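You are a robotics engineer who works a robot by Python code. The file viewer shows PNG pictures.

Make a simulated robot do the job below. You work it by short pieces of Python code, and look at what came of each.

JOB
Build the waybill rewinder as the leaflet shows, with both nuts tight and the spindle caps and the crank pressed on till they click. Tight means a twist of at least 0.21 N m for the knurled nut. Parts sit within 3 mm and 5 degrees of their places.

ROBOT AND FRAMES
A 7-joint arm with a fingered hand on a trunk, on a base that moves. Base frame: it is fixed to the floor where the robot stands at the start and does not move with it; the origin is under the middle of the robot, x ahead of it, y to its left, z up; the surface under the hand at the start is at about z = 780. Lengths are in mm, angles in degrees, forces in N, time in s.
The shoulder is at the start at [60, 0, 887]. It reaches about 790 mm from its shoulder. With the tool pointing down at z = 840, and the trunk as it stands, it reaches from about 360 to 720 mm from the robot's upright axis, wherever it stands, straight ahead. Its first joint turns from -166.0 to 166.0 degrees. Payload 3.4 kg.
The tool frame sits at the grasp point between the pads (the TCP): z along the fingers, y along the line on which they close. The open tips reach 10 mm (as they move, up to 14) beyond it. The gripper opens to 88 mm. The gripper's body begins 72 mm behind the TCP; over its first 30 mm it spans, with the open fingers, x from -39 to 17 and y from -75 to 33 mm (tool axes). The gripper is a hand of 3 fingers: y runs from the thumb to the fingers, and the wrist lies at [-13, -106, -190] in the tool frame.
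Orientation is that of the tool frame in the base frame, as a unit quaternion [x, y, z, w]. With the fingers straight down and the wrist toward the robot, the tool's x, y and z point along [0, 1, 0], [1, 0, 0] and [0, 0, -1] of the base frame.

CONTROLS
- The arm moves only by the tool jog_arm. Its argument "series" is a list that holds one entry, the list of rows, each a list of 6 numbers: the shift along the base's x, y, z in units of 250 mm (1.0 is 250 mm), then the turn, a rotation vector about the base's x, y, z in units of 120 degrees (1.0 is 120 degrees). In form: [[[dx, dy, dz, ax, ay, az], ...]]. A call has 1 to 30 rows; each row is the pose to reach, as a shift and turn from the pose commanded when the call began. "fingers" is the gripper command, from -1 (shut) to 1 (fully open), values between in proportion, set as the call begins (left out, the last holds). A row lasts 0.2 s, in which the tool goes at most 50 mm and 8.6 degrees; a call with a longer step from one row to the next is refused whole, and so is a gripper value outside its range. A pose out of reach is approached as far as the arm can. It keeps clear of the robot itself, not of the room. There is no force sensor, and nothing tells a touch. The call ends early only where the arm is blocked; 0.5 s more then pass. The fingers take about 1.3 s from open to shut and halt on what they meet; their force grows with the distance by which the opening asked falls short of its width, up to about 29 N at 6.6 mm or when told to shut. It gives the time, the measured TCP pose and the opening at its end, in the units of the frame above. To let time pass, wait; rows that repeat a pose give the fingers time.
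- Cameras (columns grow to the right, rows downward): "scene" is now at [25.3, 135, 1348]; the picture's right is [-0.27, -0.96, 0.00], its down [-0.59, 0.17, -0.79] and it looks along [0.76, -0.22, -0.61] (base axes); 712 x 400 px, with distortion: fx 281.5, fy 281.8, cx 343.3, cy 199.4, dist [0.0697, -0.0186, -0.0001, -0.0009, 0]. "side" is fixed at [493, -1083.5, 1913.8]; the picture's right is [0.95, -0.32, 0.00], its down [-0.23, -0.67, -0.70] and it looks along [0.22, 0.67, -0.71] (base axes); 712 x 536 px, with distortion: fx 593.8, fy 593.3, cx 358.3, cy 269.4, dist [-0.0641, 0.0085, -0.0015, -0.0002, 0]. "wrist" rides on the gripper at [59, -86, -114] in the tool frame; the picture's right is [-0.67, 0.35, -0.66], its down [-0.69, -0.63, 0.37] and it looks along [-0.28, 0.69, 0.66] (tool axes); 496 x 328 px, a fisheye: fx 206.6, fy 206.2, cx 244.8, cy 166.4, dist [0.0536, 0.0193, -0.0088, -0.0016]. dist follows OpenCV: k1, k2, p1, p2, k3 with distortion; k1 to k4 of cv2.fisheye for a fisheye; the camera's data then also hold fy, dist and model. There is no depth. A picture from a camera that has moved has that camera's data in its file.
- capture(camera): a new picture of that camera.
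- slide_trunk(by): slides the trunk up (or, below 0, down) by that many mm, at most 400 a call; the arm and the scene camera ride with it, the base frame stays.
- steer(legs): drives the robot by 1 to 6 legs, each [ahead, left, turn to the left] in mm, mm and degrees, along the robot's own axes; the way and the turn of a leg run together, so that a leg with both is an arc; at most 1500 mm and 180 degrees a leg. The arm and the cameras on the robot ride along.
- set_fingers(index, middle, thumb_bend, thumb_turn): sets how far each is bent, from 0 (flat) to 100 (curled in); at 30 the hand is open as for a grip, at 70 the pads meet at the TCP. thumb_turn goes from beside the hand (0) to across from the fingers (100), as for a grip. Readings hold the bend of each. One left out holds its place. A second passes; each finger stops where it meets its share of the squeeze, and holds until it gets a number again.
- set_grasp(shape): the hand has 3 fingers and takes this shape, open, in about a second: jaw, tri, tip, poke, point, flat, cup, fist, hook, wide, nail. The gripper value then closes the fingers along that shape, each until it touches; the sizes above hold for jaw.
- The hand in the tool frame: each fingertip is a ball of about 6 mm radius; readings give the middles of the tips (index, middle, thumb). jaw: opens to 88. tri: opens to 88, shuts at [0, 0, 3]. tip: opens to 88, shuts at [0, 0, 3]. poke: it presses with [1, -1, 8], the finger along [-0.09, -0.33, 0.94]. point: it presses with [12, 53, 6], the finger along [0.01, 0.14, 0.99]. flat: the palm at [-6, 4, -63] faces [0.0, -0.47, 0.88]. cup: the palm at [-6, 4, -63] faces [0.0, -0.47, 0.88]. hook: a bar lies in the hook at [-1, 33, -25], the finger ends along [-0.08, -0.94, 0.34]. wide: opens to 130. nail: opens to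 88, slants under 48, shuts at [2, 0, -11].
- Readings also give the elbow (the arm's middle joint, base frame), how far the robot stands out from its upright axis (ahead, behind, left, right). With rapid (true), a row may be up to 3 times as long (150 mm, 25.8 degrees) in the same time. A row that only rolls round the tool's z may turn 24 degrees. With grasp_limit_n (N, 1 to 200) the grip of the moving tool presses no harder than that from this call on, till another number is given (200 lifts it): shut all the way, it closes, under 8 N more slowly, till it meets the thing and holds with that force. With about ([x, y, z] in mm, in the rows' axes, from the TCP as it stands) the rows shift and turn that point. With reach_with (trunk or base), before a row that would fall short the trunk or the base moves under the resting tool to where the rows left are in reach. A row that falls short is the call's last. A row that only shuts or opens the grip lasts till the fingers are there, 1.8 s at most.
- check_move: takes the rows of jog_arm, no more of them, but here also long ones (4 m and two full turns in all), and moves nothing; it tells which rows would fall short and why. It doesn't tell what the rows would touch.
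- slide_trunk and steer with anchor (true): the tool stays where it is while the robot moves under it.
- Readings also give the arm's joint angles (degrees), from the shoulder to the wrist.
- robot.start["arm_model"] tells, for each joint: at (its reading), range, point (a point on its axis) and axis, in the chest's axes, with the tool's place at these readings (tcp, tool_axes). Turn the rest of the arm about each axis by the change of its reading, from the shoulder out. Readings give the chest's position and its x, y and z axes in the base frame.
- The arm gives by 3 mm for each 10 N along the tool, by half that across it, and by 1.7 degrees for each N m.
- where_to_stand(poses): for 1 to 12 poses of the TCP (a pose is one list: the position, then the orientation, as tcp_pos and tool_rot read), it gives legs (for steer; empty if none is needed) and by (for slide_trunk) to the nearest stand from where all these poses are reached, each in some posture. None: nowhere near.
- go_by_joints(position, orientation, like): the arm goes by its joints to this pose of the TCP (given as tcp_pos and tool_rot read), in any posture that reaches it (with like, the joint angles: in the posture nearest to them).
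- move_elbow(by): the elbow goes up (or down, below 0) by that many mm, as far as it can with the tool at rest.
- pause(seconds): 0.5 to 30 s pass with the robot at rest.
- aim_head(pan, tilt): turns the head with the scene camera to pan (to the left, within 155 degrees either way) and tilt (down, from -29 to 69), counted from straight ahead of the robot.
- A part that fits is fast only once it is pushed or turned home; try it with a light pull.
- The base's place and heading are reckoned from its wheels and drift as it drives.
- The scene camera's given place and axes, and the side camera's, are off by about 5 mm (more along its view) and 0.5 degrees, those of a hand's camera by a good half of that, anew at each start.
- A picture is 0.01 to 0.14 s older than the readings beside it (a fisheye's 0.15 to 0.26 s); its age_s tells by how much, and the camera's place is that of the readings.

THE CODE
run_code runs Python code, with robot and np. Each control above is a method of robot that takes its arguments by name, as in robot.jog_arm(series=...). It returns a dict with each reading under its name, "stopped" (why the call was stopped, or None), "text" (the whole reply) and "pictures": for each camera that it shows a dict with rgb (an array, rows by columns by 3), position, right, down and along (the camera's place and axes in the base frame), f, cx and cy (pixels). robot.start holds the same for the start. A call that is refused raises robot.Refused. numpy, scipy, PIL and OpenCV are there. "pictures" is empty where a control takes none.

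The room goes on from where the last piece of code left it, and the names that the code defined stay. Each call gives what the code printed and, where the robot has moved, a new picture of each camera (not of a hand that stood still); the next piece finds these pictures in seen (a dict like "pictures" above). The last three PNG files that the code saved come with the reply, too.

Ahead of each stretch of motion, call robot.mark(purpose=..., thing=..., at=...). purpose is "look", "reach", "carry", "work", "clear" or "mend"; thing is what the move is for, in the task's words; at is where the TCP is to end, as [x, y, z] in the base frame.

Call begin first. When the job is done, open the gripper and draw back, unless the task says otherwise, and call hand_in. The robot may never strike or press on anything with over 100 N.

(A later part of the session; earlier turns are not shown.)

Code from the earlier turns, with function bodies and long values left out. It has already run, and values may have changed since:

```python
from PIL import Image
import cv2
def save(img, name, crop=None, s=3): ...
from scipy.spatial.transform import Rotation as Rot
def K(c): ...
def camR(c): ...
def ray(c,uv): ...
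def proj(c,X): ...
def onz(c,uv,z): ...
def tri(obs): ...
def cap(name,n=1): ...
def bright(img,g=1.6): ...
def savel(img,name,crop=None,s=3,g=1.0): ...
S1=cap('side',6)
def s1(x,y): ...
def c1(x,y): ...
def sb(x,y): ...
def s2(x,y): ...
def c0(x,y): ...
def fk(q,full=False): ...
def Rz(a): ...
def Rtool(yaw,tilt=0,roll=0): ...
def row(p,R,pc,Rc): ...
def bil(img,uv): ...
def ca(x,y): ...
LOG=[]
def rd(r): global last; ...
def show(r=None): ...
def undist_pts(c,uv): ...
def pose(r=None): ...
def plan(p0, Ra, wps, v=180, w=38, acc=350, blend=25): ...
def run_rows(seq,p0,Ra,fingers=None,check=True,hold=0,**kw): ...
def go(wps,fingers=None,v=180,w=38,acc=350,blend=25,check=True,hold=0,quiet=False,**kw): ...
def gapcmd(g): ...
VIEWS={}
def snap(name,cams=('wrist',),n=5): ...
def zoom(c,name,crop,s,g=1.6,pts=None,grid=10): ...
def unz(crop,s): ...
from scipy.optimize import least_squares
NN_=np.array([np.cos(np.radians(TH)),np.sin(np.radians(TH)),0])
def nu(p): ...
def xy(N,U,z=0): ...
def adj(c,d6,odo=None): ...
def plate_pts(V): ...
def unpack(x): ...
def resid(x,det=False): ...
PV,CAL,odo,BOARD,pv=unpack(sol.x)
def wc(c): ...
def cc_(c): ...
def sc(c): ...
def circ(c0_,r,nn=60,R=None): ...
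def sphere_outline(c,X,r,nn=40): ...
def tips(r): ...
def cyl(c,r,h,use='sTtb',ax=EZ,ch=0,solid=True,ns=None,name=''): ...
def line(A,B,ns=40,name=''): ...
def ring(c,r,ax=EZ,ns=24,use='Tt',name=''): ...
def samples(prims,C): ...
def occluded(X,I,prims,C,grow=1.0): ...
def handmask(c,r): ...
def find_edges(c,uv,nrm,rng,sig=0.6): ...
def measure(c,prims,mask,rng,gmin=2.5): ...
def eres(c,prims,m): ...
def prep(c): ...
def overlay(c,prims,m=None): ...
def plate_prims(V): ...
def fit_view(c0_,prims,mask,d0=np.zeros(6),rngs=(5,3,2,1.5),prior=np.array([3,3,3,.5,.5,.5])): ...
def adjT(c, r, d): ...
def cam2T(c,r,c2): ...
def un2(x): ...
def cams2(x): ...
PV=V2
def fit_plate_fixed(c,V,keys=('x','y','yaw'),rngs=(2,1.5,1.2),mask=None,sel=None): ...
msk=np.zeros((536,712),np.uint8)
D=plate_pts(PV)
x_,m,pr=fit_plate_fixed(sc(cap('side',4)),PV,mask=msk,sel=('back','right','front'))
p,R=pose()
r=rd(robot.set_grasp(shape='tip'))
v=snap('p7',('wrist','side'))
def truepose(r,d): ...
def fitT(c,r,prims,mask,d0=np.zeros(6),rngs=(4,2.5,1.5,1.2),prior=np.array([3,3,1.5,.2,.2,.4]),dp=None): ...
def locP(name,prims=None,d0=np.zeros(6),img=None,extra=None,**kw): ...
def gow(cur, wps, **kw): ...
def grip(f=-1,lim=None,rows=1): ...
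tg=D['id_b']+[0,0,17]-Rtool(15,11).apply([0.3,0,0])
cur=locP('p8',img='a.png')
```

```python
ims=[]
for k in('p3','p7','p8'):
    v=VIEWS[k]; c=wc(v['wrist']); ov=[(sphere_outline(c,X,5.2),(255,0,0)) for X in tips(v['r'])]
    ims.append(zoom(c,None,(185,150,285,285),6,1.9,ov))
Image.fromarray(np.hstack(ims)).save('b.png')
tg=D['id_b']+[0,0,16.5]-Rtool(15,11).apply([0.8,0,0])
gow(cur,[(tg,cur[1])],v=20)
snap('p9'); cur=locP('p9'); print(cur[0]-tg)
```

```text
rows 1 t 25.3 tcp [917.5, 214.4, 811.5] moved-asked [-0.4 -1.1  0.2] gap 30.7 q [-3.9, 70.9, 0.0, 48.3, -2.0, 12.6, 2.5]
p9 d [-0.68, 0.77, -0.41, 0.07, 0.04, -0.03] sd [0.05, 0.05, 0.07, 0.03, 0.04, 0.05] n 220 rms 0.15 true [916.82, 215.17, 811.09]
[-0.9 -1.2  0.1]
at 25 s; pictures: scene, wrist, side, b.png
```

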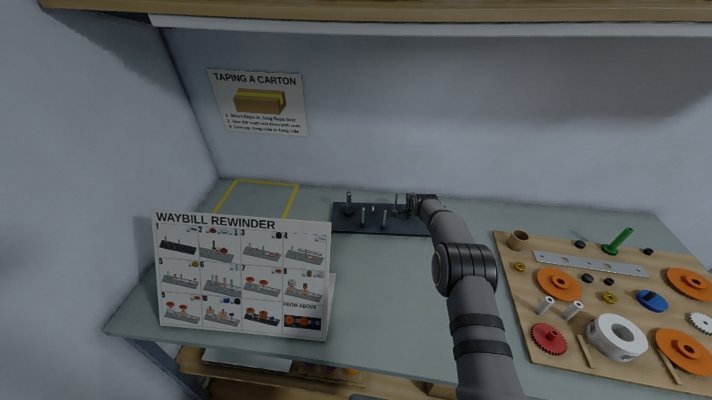

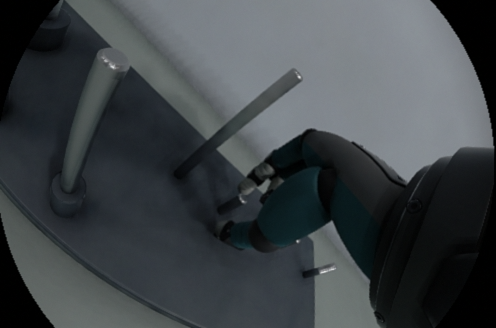

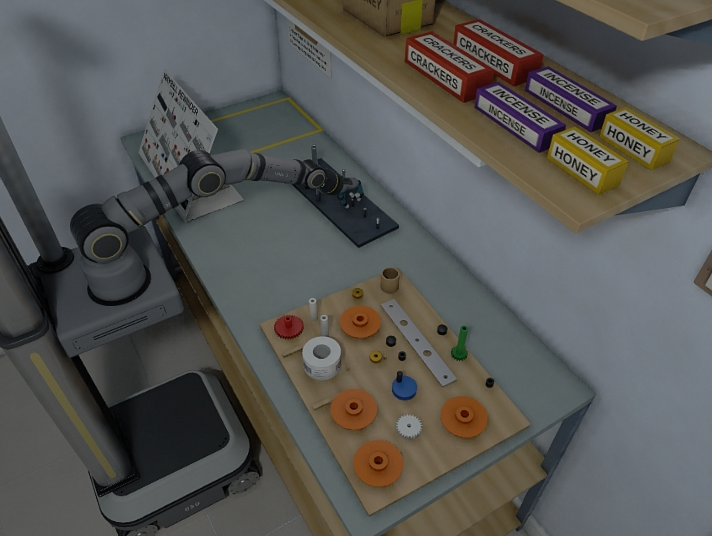

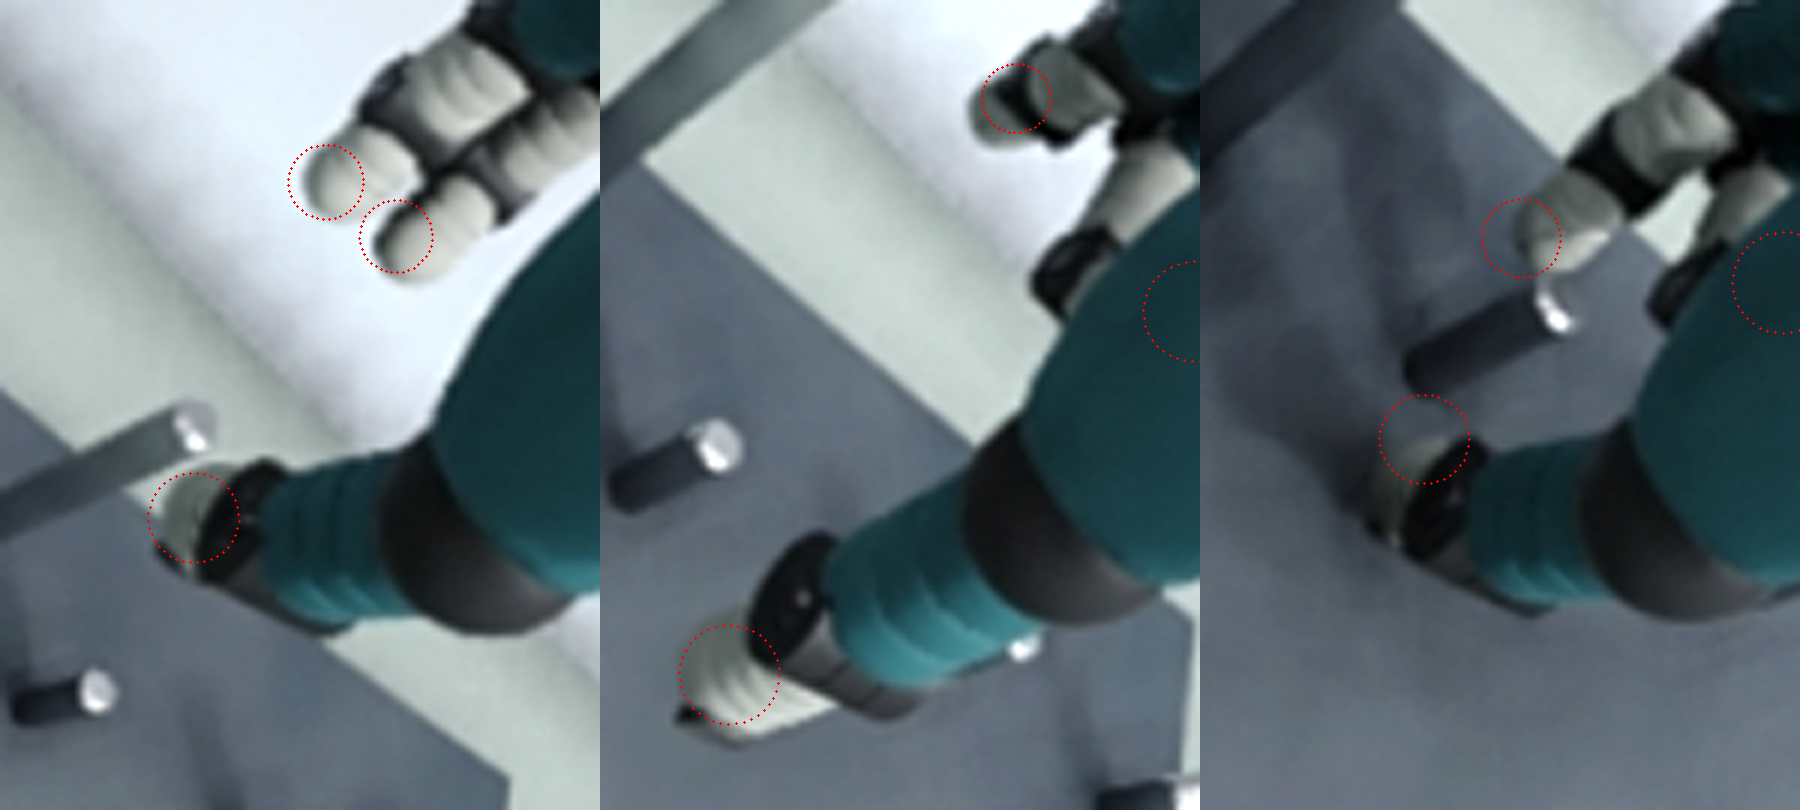

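```python
# nominal camera-in-tool transform, from still views
Ts=[];Qs=[]
for k in('v2','p1','p2','p3','p4','p5','p6','p7','p9'):
    p,R=pose(VIEWS[k]['r']); c=VIEWS[k]['wrist']; Ts.append(R.inv().apply(c['position']-p)); Qs.append(R.inv()*Rot.from_matrix(camR(c).T))
print(np.round(Ts,1).tolist()); CT=np.median(Ts,0); CQ=Rot.concatenate(Qs).mean(); print(CT,[round(float(np.degrees((q*CQ.inv()).magnitude())),2) for q in Qs])
def cam2tool(c):
    R=Rot.from_matrix(camR(c).T)*CQ.inv(); return np.array(c['position'])-R.apply(CT),R
def snap(name,cams=('wrist',),n=5):
    d={c:cap(c,n) for c in cams}; r=dict(LOG[-1])
    if 'wrist' in d:
        p,R=cam2tool(d['wrist']); r['tcp_pos']=p; r['tool_rot']=R.as_quat()
    d['r']=r; VIEWS[name]=d; return d
grip(-1,29)
robot.mark(purpose='work',thing='base plate',at=list(cur[0]-43*NN_))
p,R=pose()
gow((p,R),[(p-10*NN_,R)],v=20); print(last['fingertips'])
v=snap('p10',('wrist','side'))
x_,m,pr=fit_plate_fixed(sc(v['side']),PV,rngs=(4,2,1.5,1.2),mask=msk,sel=('back','right','front')); print(np.round(x_,2).tolist())
zoom(v['wrist'],'a.png',(160,130,330,280),7,1.8)
```

```text
[[59.9, -86.0, -114.0], [57.7, -85.3, -113.9], [59.2, -84.4, -113.2], [58.4, -85.8, -116.7], [58.8, -86.3, -114.9], [60.0, -85.1, -113.3], [59.0, -85.0, -113.5], [59.4, -86.4, -113.2], [58.5, -85.0, -114.4]]
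[  59.   -85.3 -113.9] [0.16, 0.19, 0.12, 0.05, 0.13, 0.08, 0.14, 0.14, 0.11]
t 27.5 gap 3.2 tips [[3.3, -4.7, -2.6], [-6.7, -2.5, -44.4], [-4.5, 7.0, -4.2]] tcp [921.3, 207.6, 810.3] None
rows 3 t 28.7 tcp [907.2, 211.8, 811.8] moved-asked [-4.3  6.4  1.5] gap 0.0 q [-4.5, 67.4, -0.9, 54.9, -1.9, 9.4, 3.2]
[[4.5, -12.7, -3.5], [-7.0, -3.4, -42.4], [-4.7, 6.2, -2.9]]
[910.68, 246.85, 17.22]
at 29 s; pictures: scene, wrist, side, a.png
```

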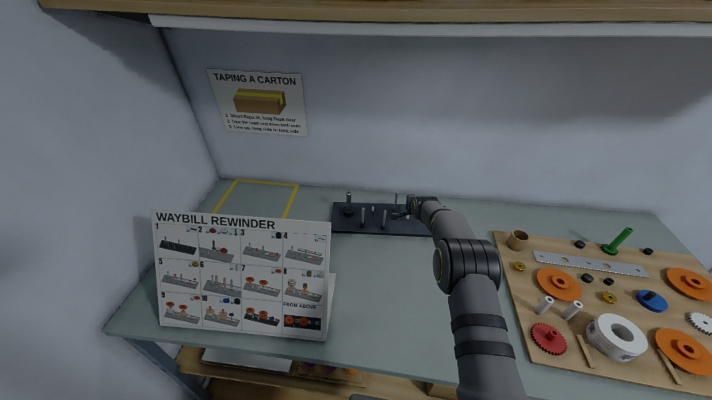

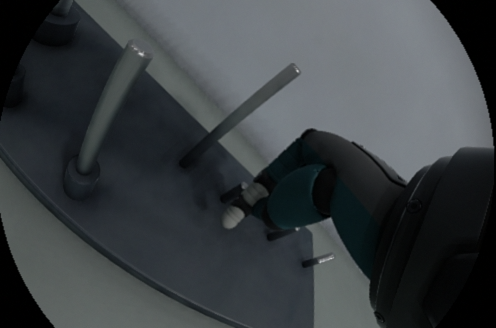

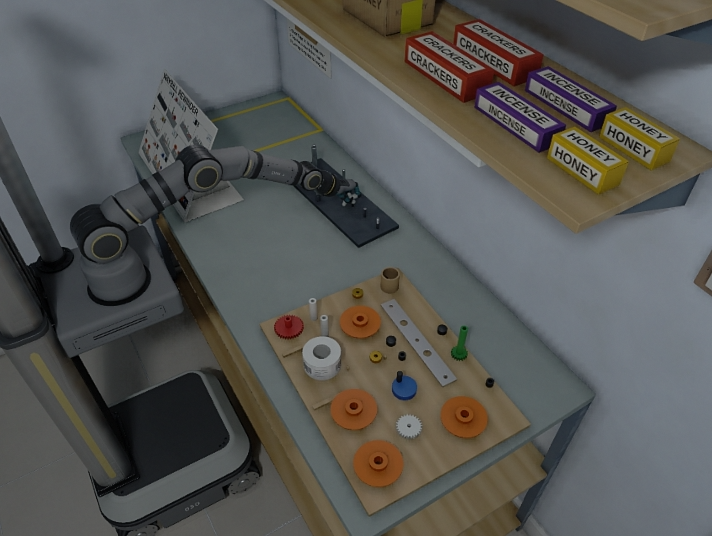

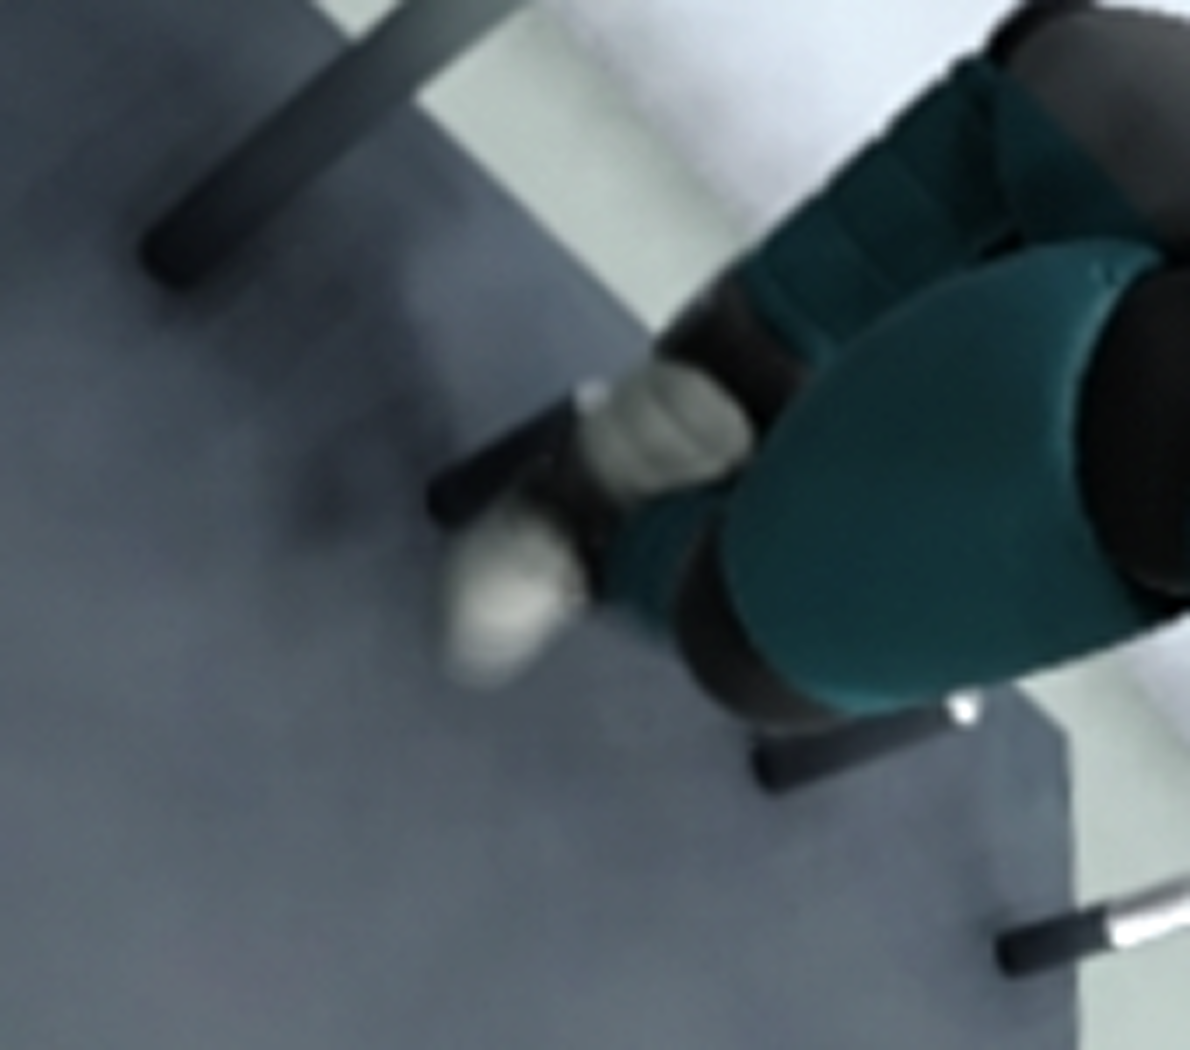

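```python
cur=locP('p10',img='a.png')
for rn in ((2,1.5,1.2),(3,2,1.2)):
    x_,m,pr=fit_plate_fixed(sc(v['side']),{**PV,'x':907.7,'y':256.4},rngs=rn,mask=msk,sel=('back','right','front','sR','re')); print(np.round(x_,2).tolist())
c=sc(v['side']); zoom(c,'b.png',(270,135,410,255),9,1.7,overlay(c,pr,m))
print(cur[1].inv().apply(D['id_t']-cur[0]))
for k in ('p7','p9'): print(VIEWS[k]['r']['tcp_pos'])
```

```text
p10 d [-0.88, 1.78, -0.01, 0.11, 0.09, -0.01] sd [0.05, 0.05, 0.1, 0.03, 0.08, 0.04] n 216 rms 0.09 true [907.11, 211.91, 812.14]
[907.6, 256.62, 17.21]
[907.6, 256.62, 17.21]
[ 2.3 12.9 -6.4]
[917.6, 217.1, 862.9]
[917.5, 214.4, 811.5]
at 29 s; pictures: a.png, b.png
```

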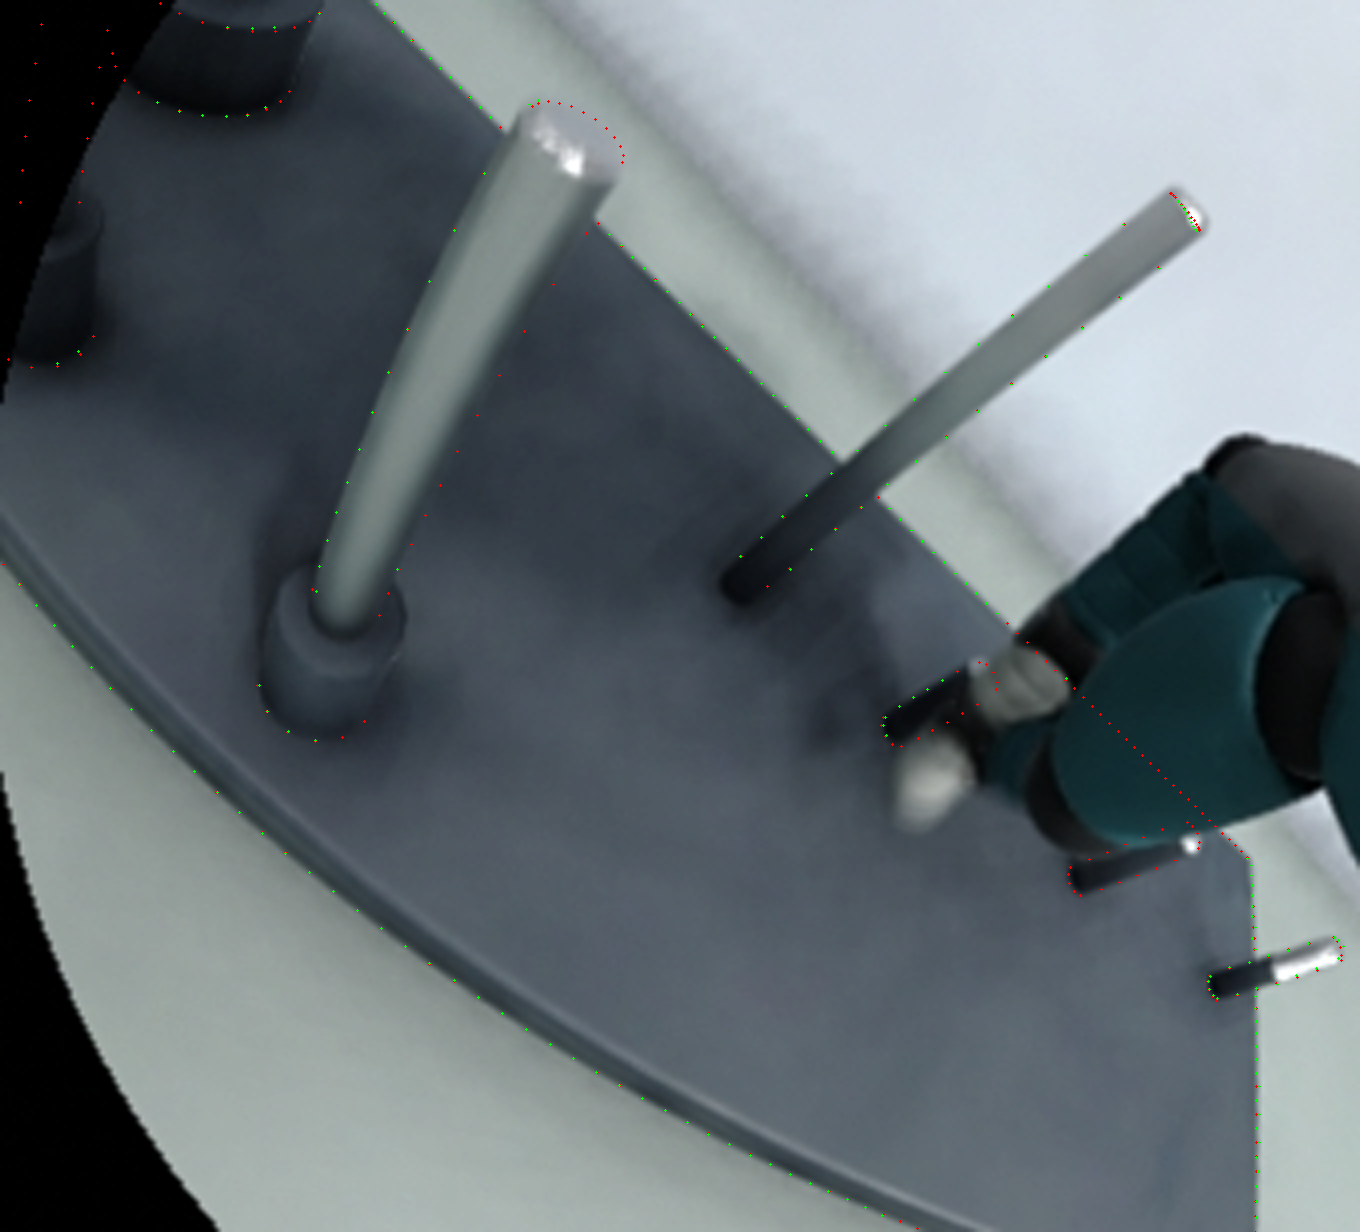

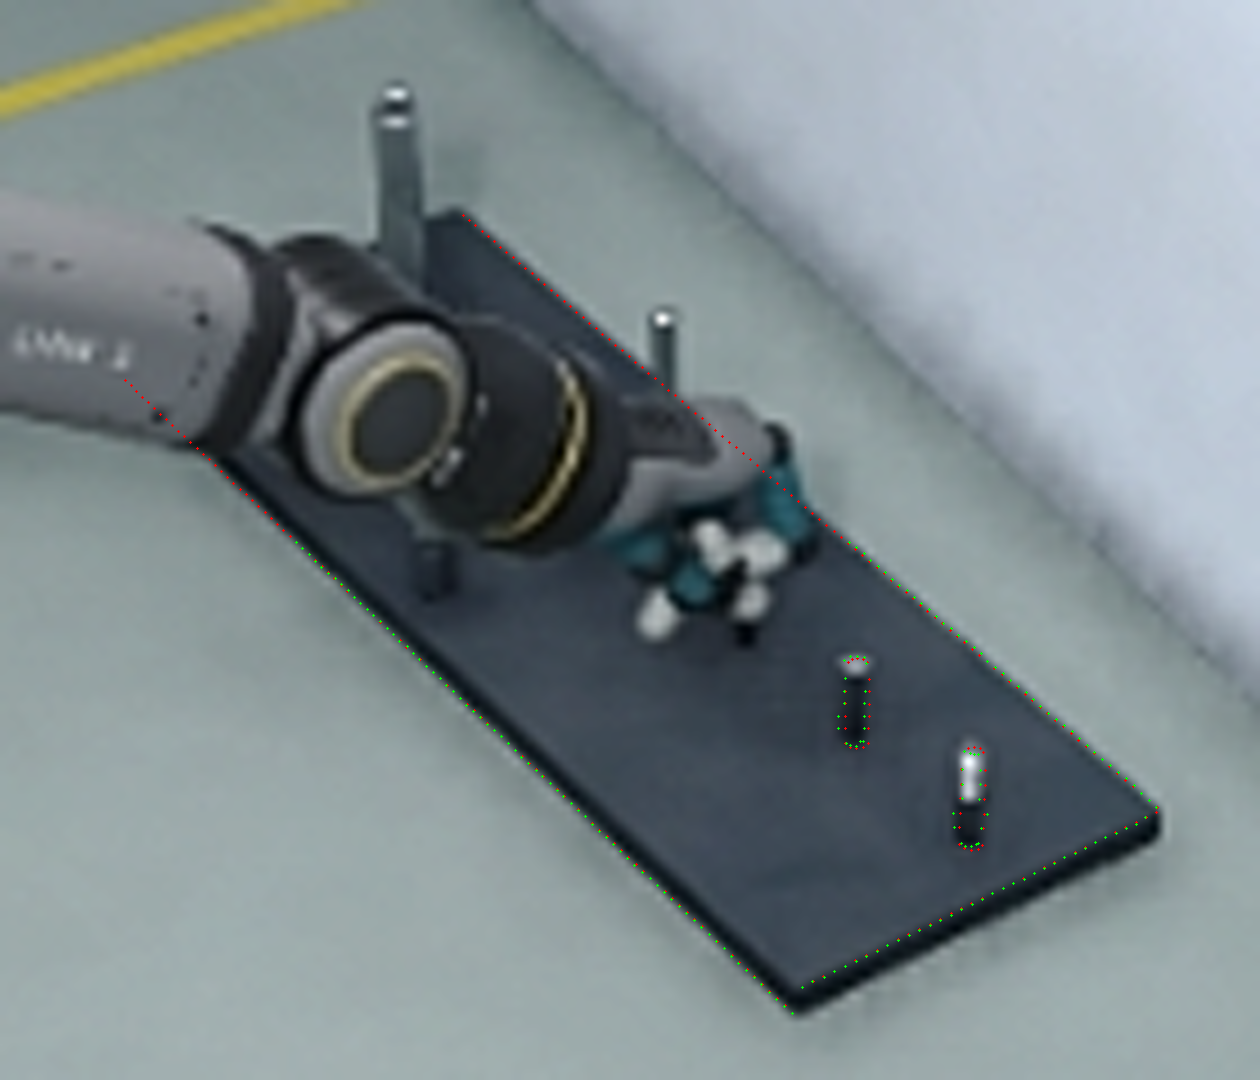

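```python
Sx=sc(cap('side',6))
u8=unz((140,330),6)
for z in (100,130,160,190):
    print(z,'base',np.round(nu(onz(Sx,np.array([u8(480,312),u8(560,470),u8(648,645)]),z))[:,:2],1).tolist(),'shelf',np.round(nu(onz(Sx,np.array([u8(440,135),u8(545,335),u8(700,630),u8(900,990)]),z))[:,:2],1).tolist())
zoom(Sx,'a.png',(180,340,290,510),8,2.6)
zoom(S1,'b.png',(130,370,220,536),8,2.6)
print(nu(np.r_[last['robot x, y, heading'][:2],0]),last['robot x, y, heading'])
```

```text
100 base [[449.1, 129.7], [447.0, 2.4], [444.4, -128.6]] shelf [[478.4, 267.6], [476.5, 94.0], [473.5, -135.1], [474.5, -382.1]]
130 base [[445.7, 108.3], [443.6, -17.0], [441.0, -145.8]] shelf [[474.5, 243.8], [472.7, 73.1], [469.7, -152.2], [470.7, -395.1]]
160 base [[442.3, 86.8], [440.3, -36.4], [437.7, -163.0]] shelf [[470.6, 220.1], [468.8, 52.2], [466.0, -169.3], [466.8, -408.2]]
190 base [[438.9, 65.3], [436.9, -55.7], [434.4, -180.2]] shelf [[466.8, 196.3], [465.0, 31.3], [462.2, -186.4], [463.0, -421.2]]
[198.9 -40.9   0. ] [203.0, 3.8, 11.7]
at 32 s; pictures: a.png, b.png
```

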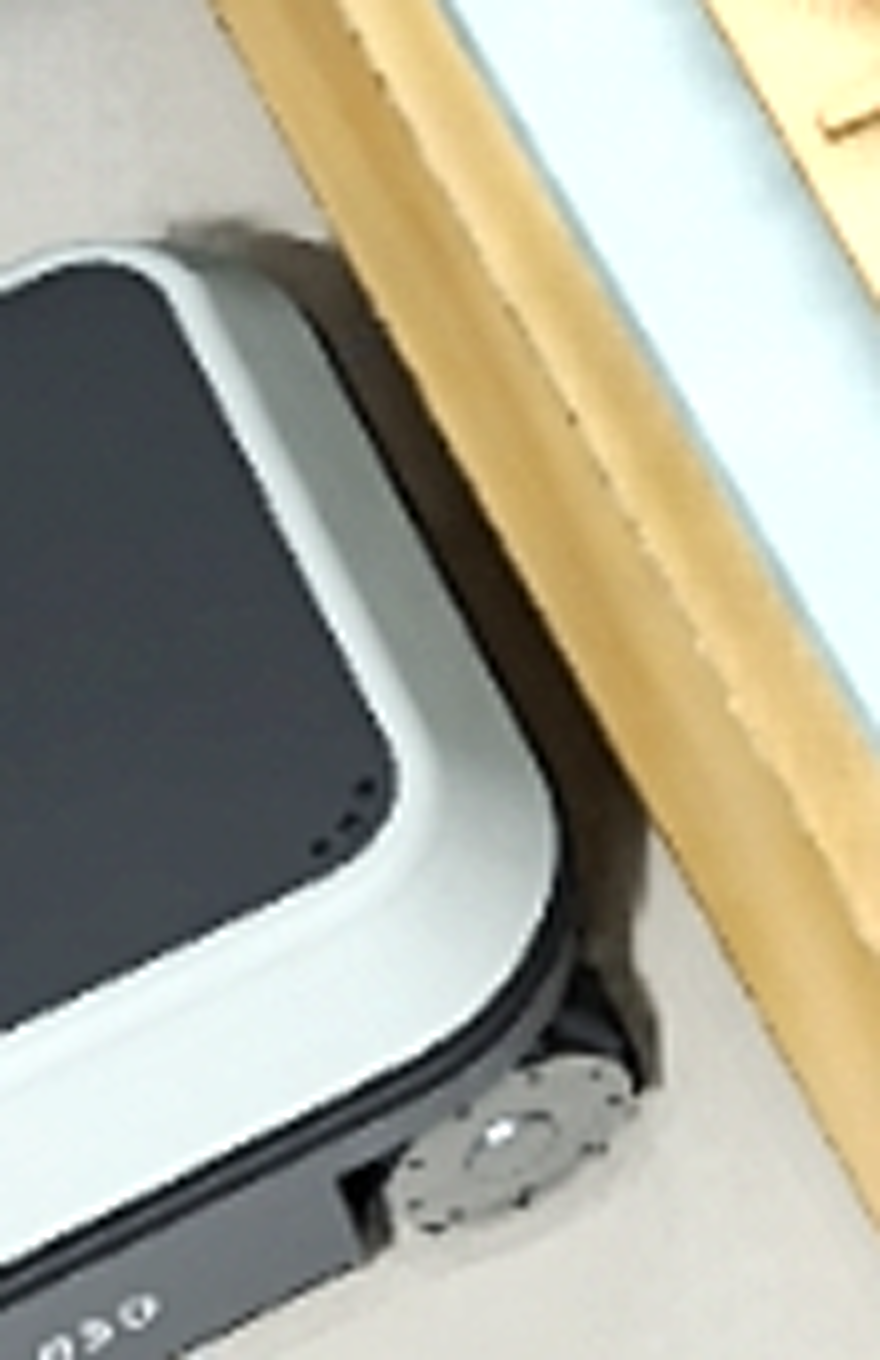

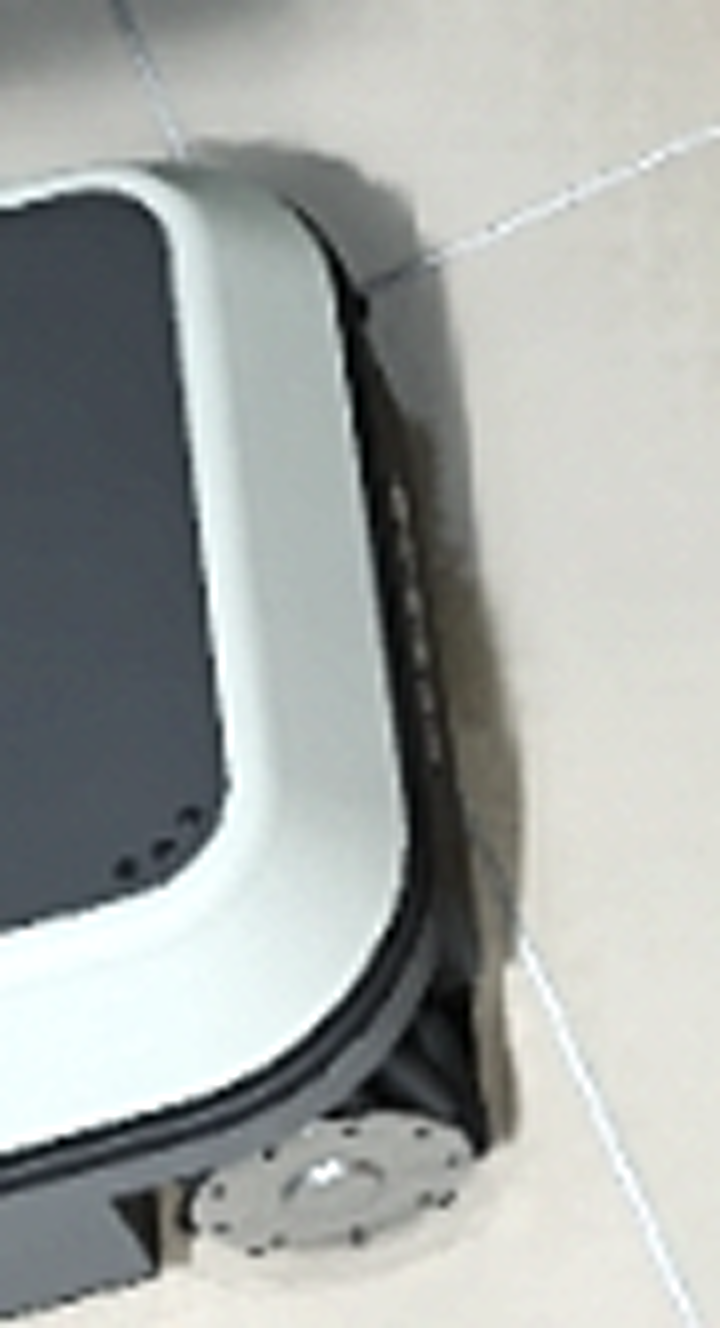

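```python
robot.mark(purpose='mend',thing='base plate',at=[895,205,860])
p,R=pose()
gow((p,R),[(p+[0,0,38]-6*NN_,R)],v=80)
r=rd(robot.set_grasp(shape='jaw')); show(); print(r['fingertips'])
x_,m,pr=fit_plate_fixed(sc(cap('side',4)),{**PV,'x':907.7,'y':256.4},mask=msk,sel=('back','right','front','sR','re')); print(np.round(x_,2).tolist())
red=BOARD['red_top'].copy()
robot.mark(purpose='reach',thing='red gear',at=list(red-[0,0,8]))
p,R=pose()
gow((p,R),[(xy(860,-40,935),Rtool(8,4)),(xy(610,-270,960),Rtool(-22,0)),(red+[0,0,85],Rtool(-27,0))],fingers=gapcmd(34),blend=70,v=220)
v=snap('r1',('wrist','scene'))
zoom(v['wrist'],'a.png',(0,0,496,328),3,1.5)
```

```text
rows 4 t 33.2 tcp [902.4, 209.8, 849.9] moved-asked [ 1.1 -0.7  0.1] gap 0.0 q [-4.4, 60.6, -0.7, 60.1, -1.9, 11.1, 3.0]
t 34.1 tcp [902.5, 209.6, 849.7] rot [0.606, 0.789, 0.077, 0.06] gap 80.4 bend [34.0, 35.0, 33.0, 100.0] 
  q [-4.4, 60.6, -0.7, 60.0, -1.9, 11.1, 3.0] base [203.0, 3.8, 11.7] chest [202.5, 3.7, 1045.7] stopped None
[[3.6, 43.8, 4.2], [-9.3, 44.4, 3.7], [-2.1, -43.5, 2.7]]
[907.62, 256.66, 17.19]
rows 15 t 38.4 tcp [626.9, -171.2, 913.7] moved-asked [-1.6  2.5  0.1] gap 34.3 q [26.8, 7.3, -15.0, 128.4, 23.4, 8.3, -24.2]
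at 38 s; pictures: scene, wrist, side, a.png
```

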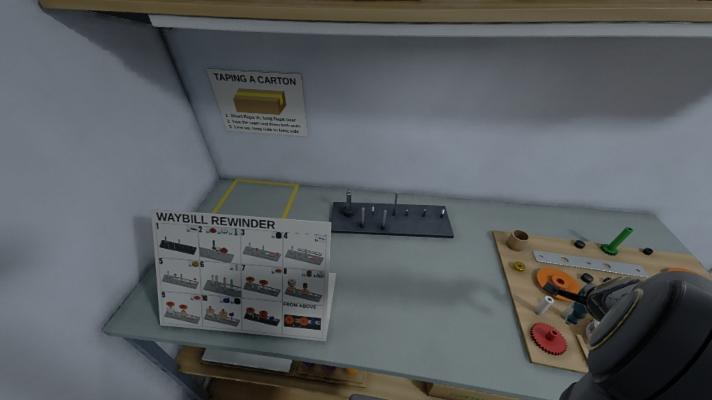

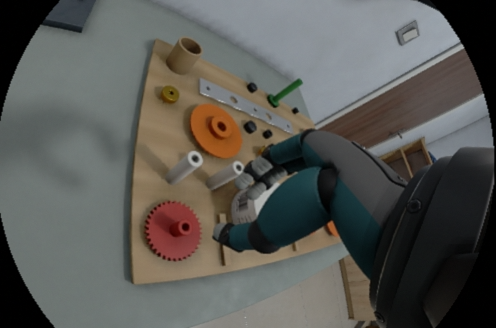

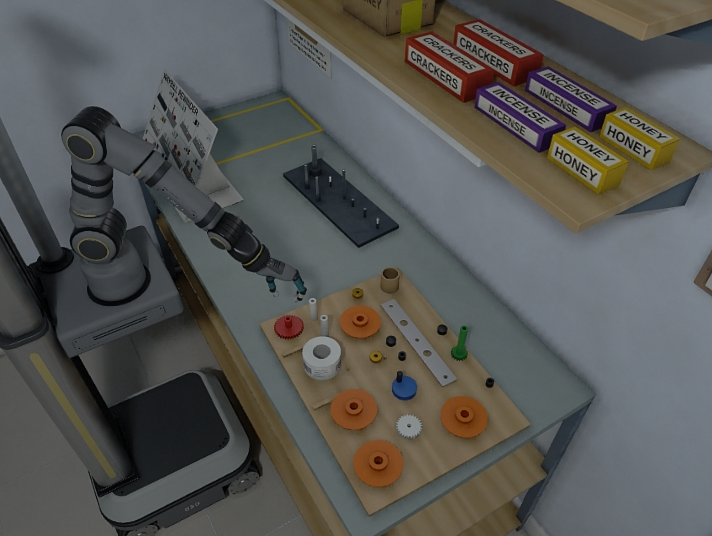

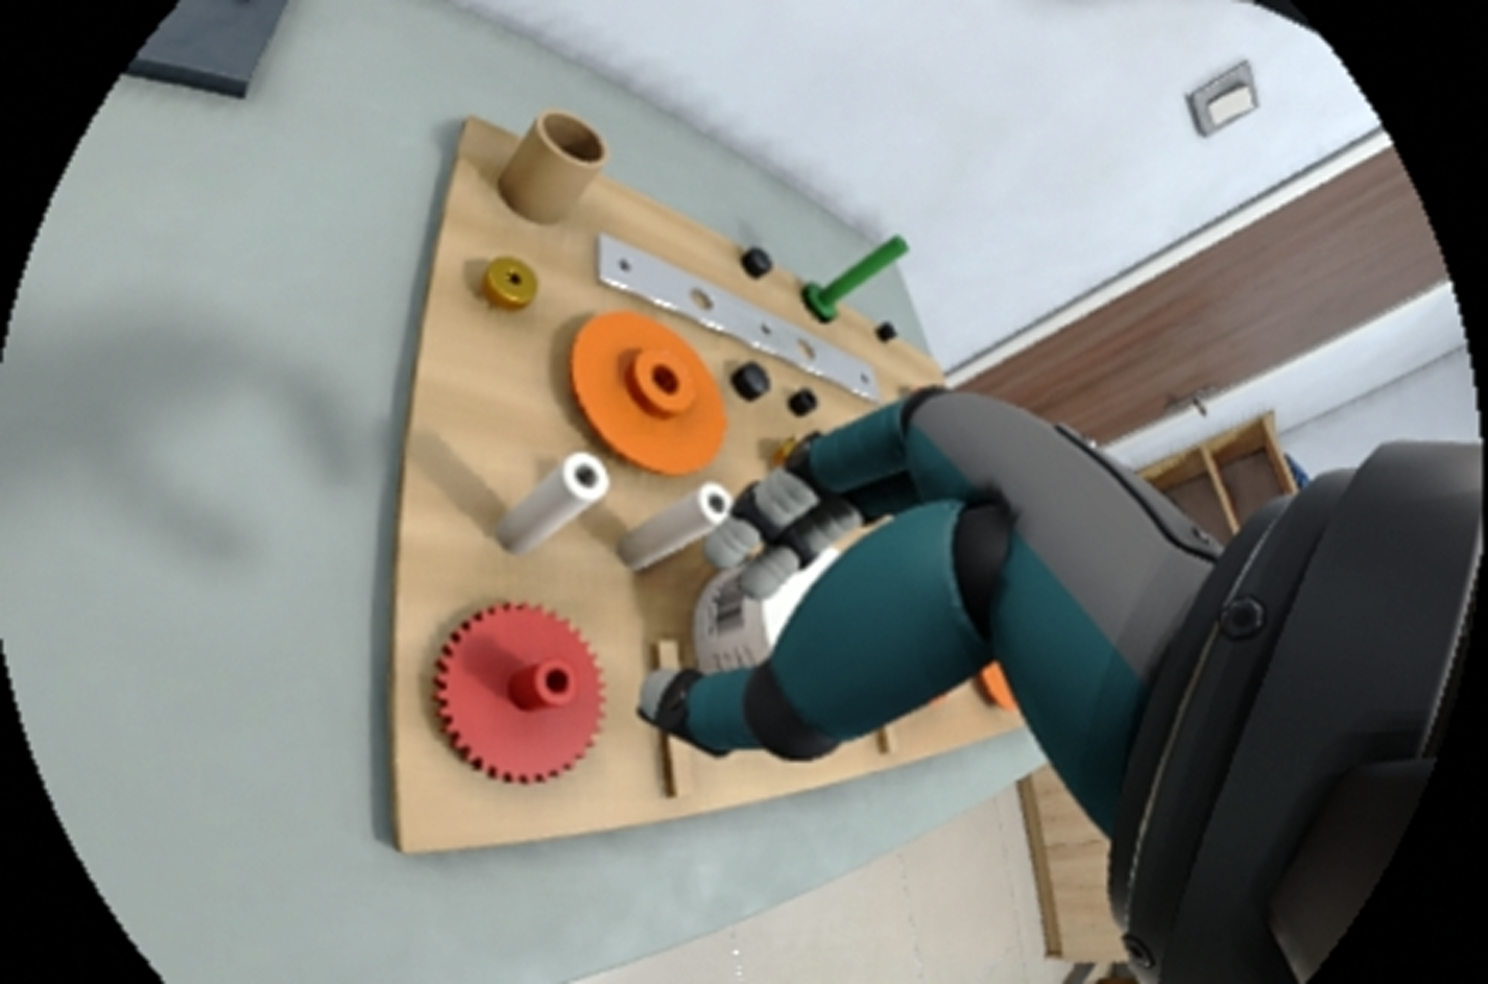

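```python
v=VIEWS['r1']; c=wc(v['wrist'])
zoom(c,'a.png',(135,145,255,270),10,1.5)
zoom(c,'b.png',(150,25,320,165),9,1.4)
def ortho(c,ctr,half,z,s=10,yaw=0,g=1.5):
    a=(np.arange(2*half*s)+.5)/s-half; gx,gy=np.meshgrid(a,a)
    Q=Rz(yaw).as_matrix(); X=np.array([ctr[0],ctr[1],z])+np.stack([-gy,-gx,0*gx],-1).reshape(-1,3)@Q.T
    uv=proj(c,X).reshape(len(a),len(a),2).astype(np.float32)
    return cv2.remap(bright(c['rgb'],g),uv[...,0],uv[...,1],cv2.INTER_CUBIC)
Image.fromarray(ortho(c,red,45,801,12)).save('c.png')
```

```text
at 38 s; pictures: a.png, b.png, c.png
```

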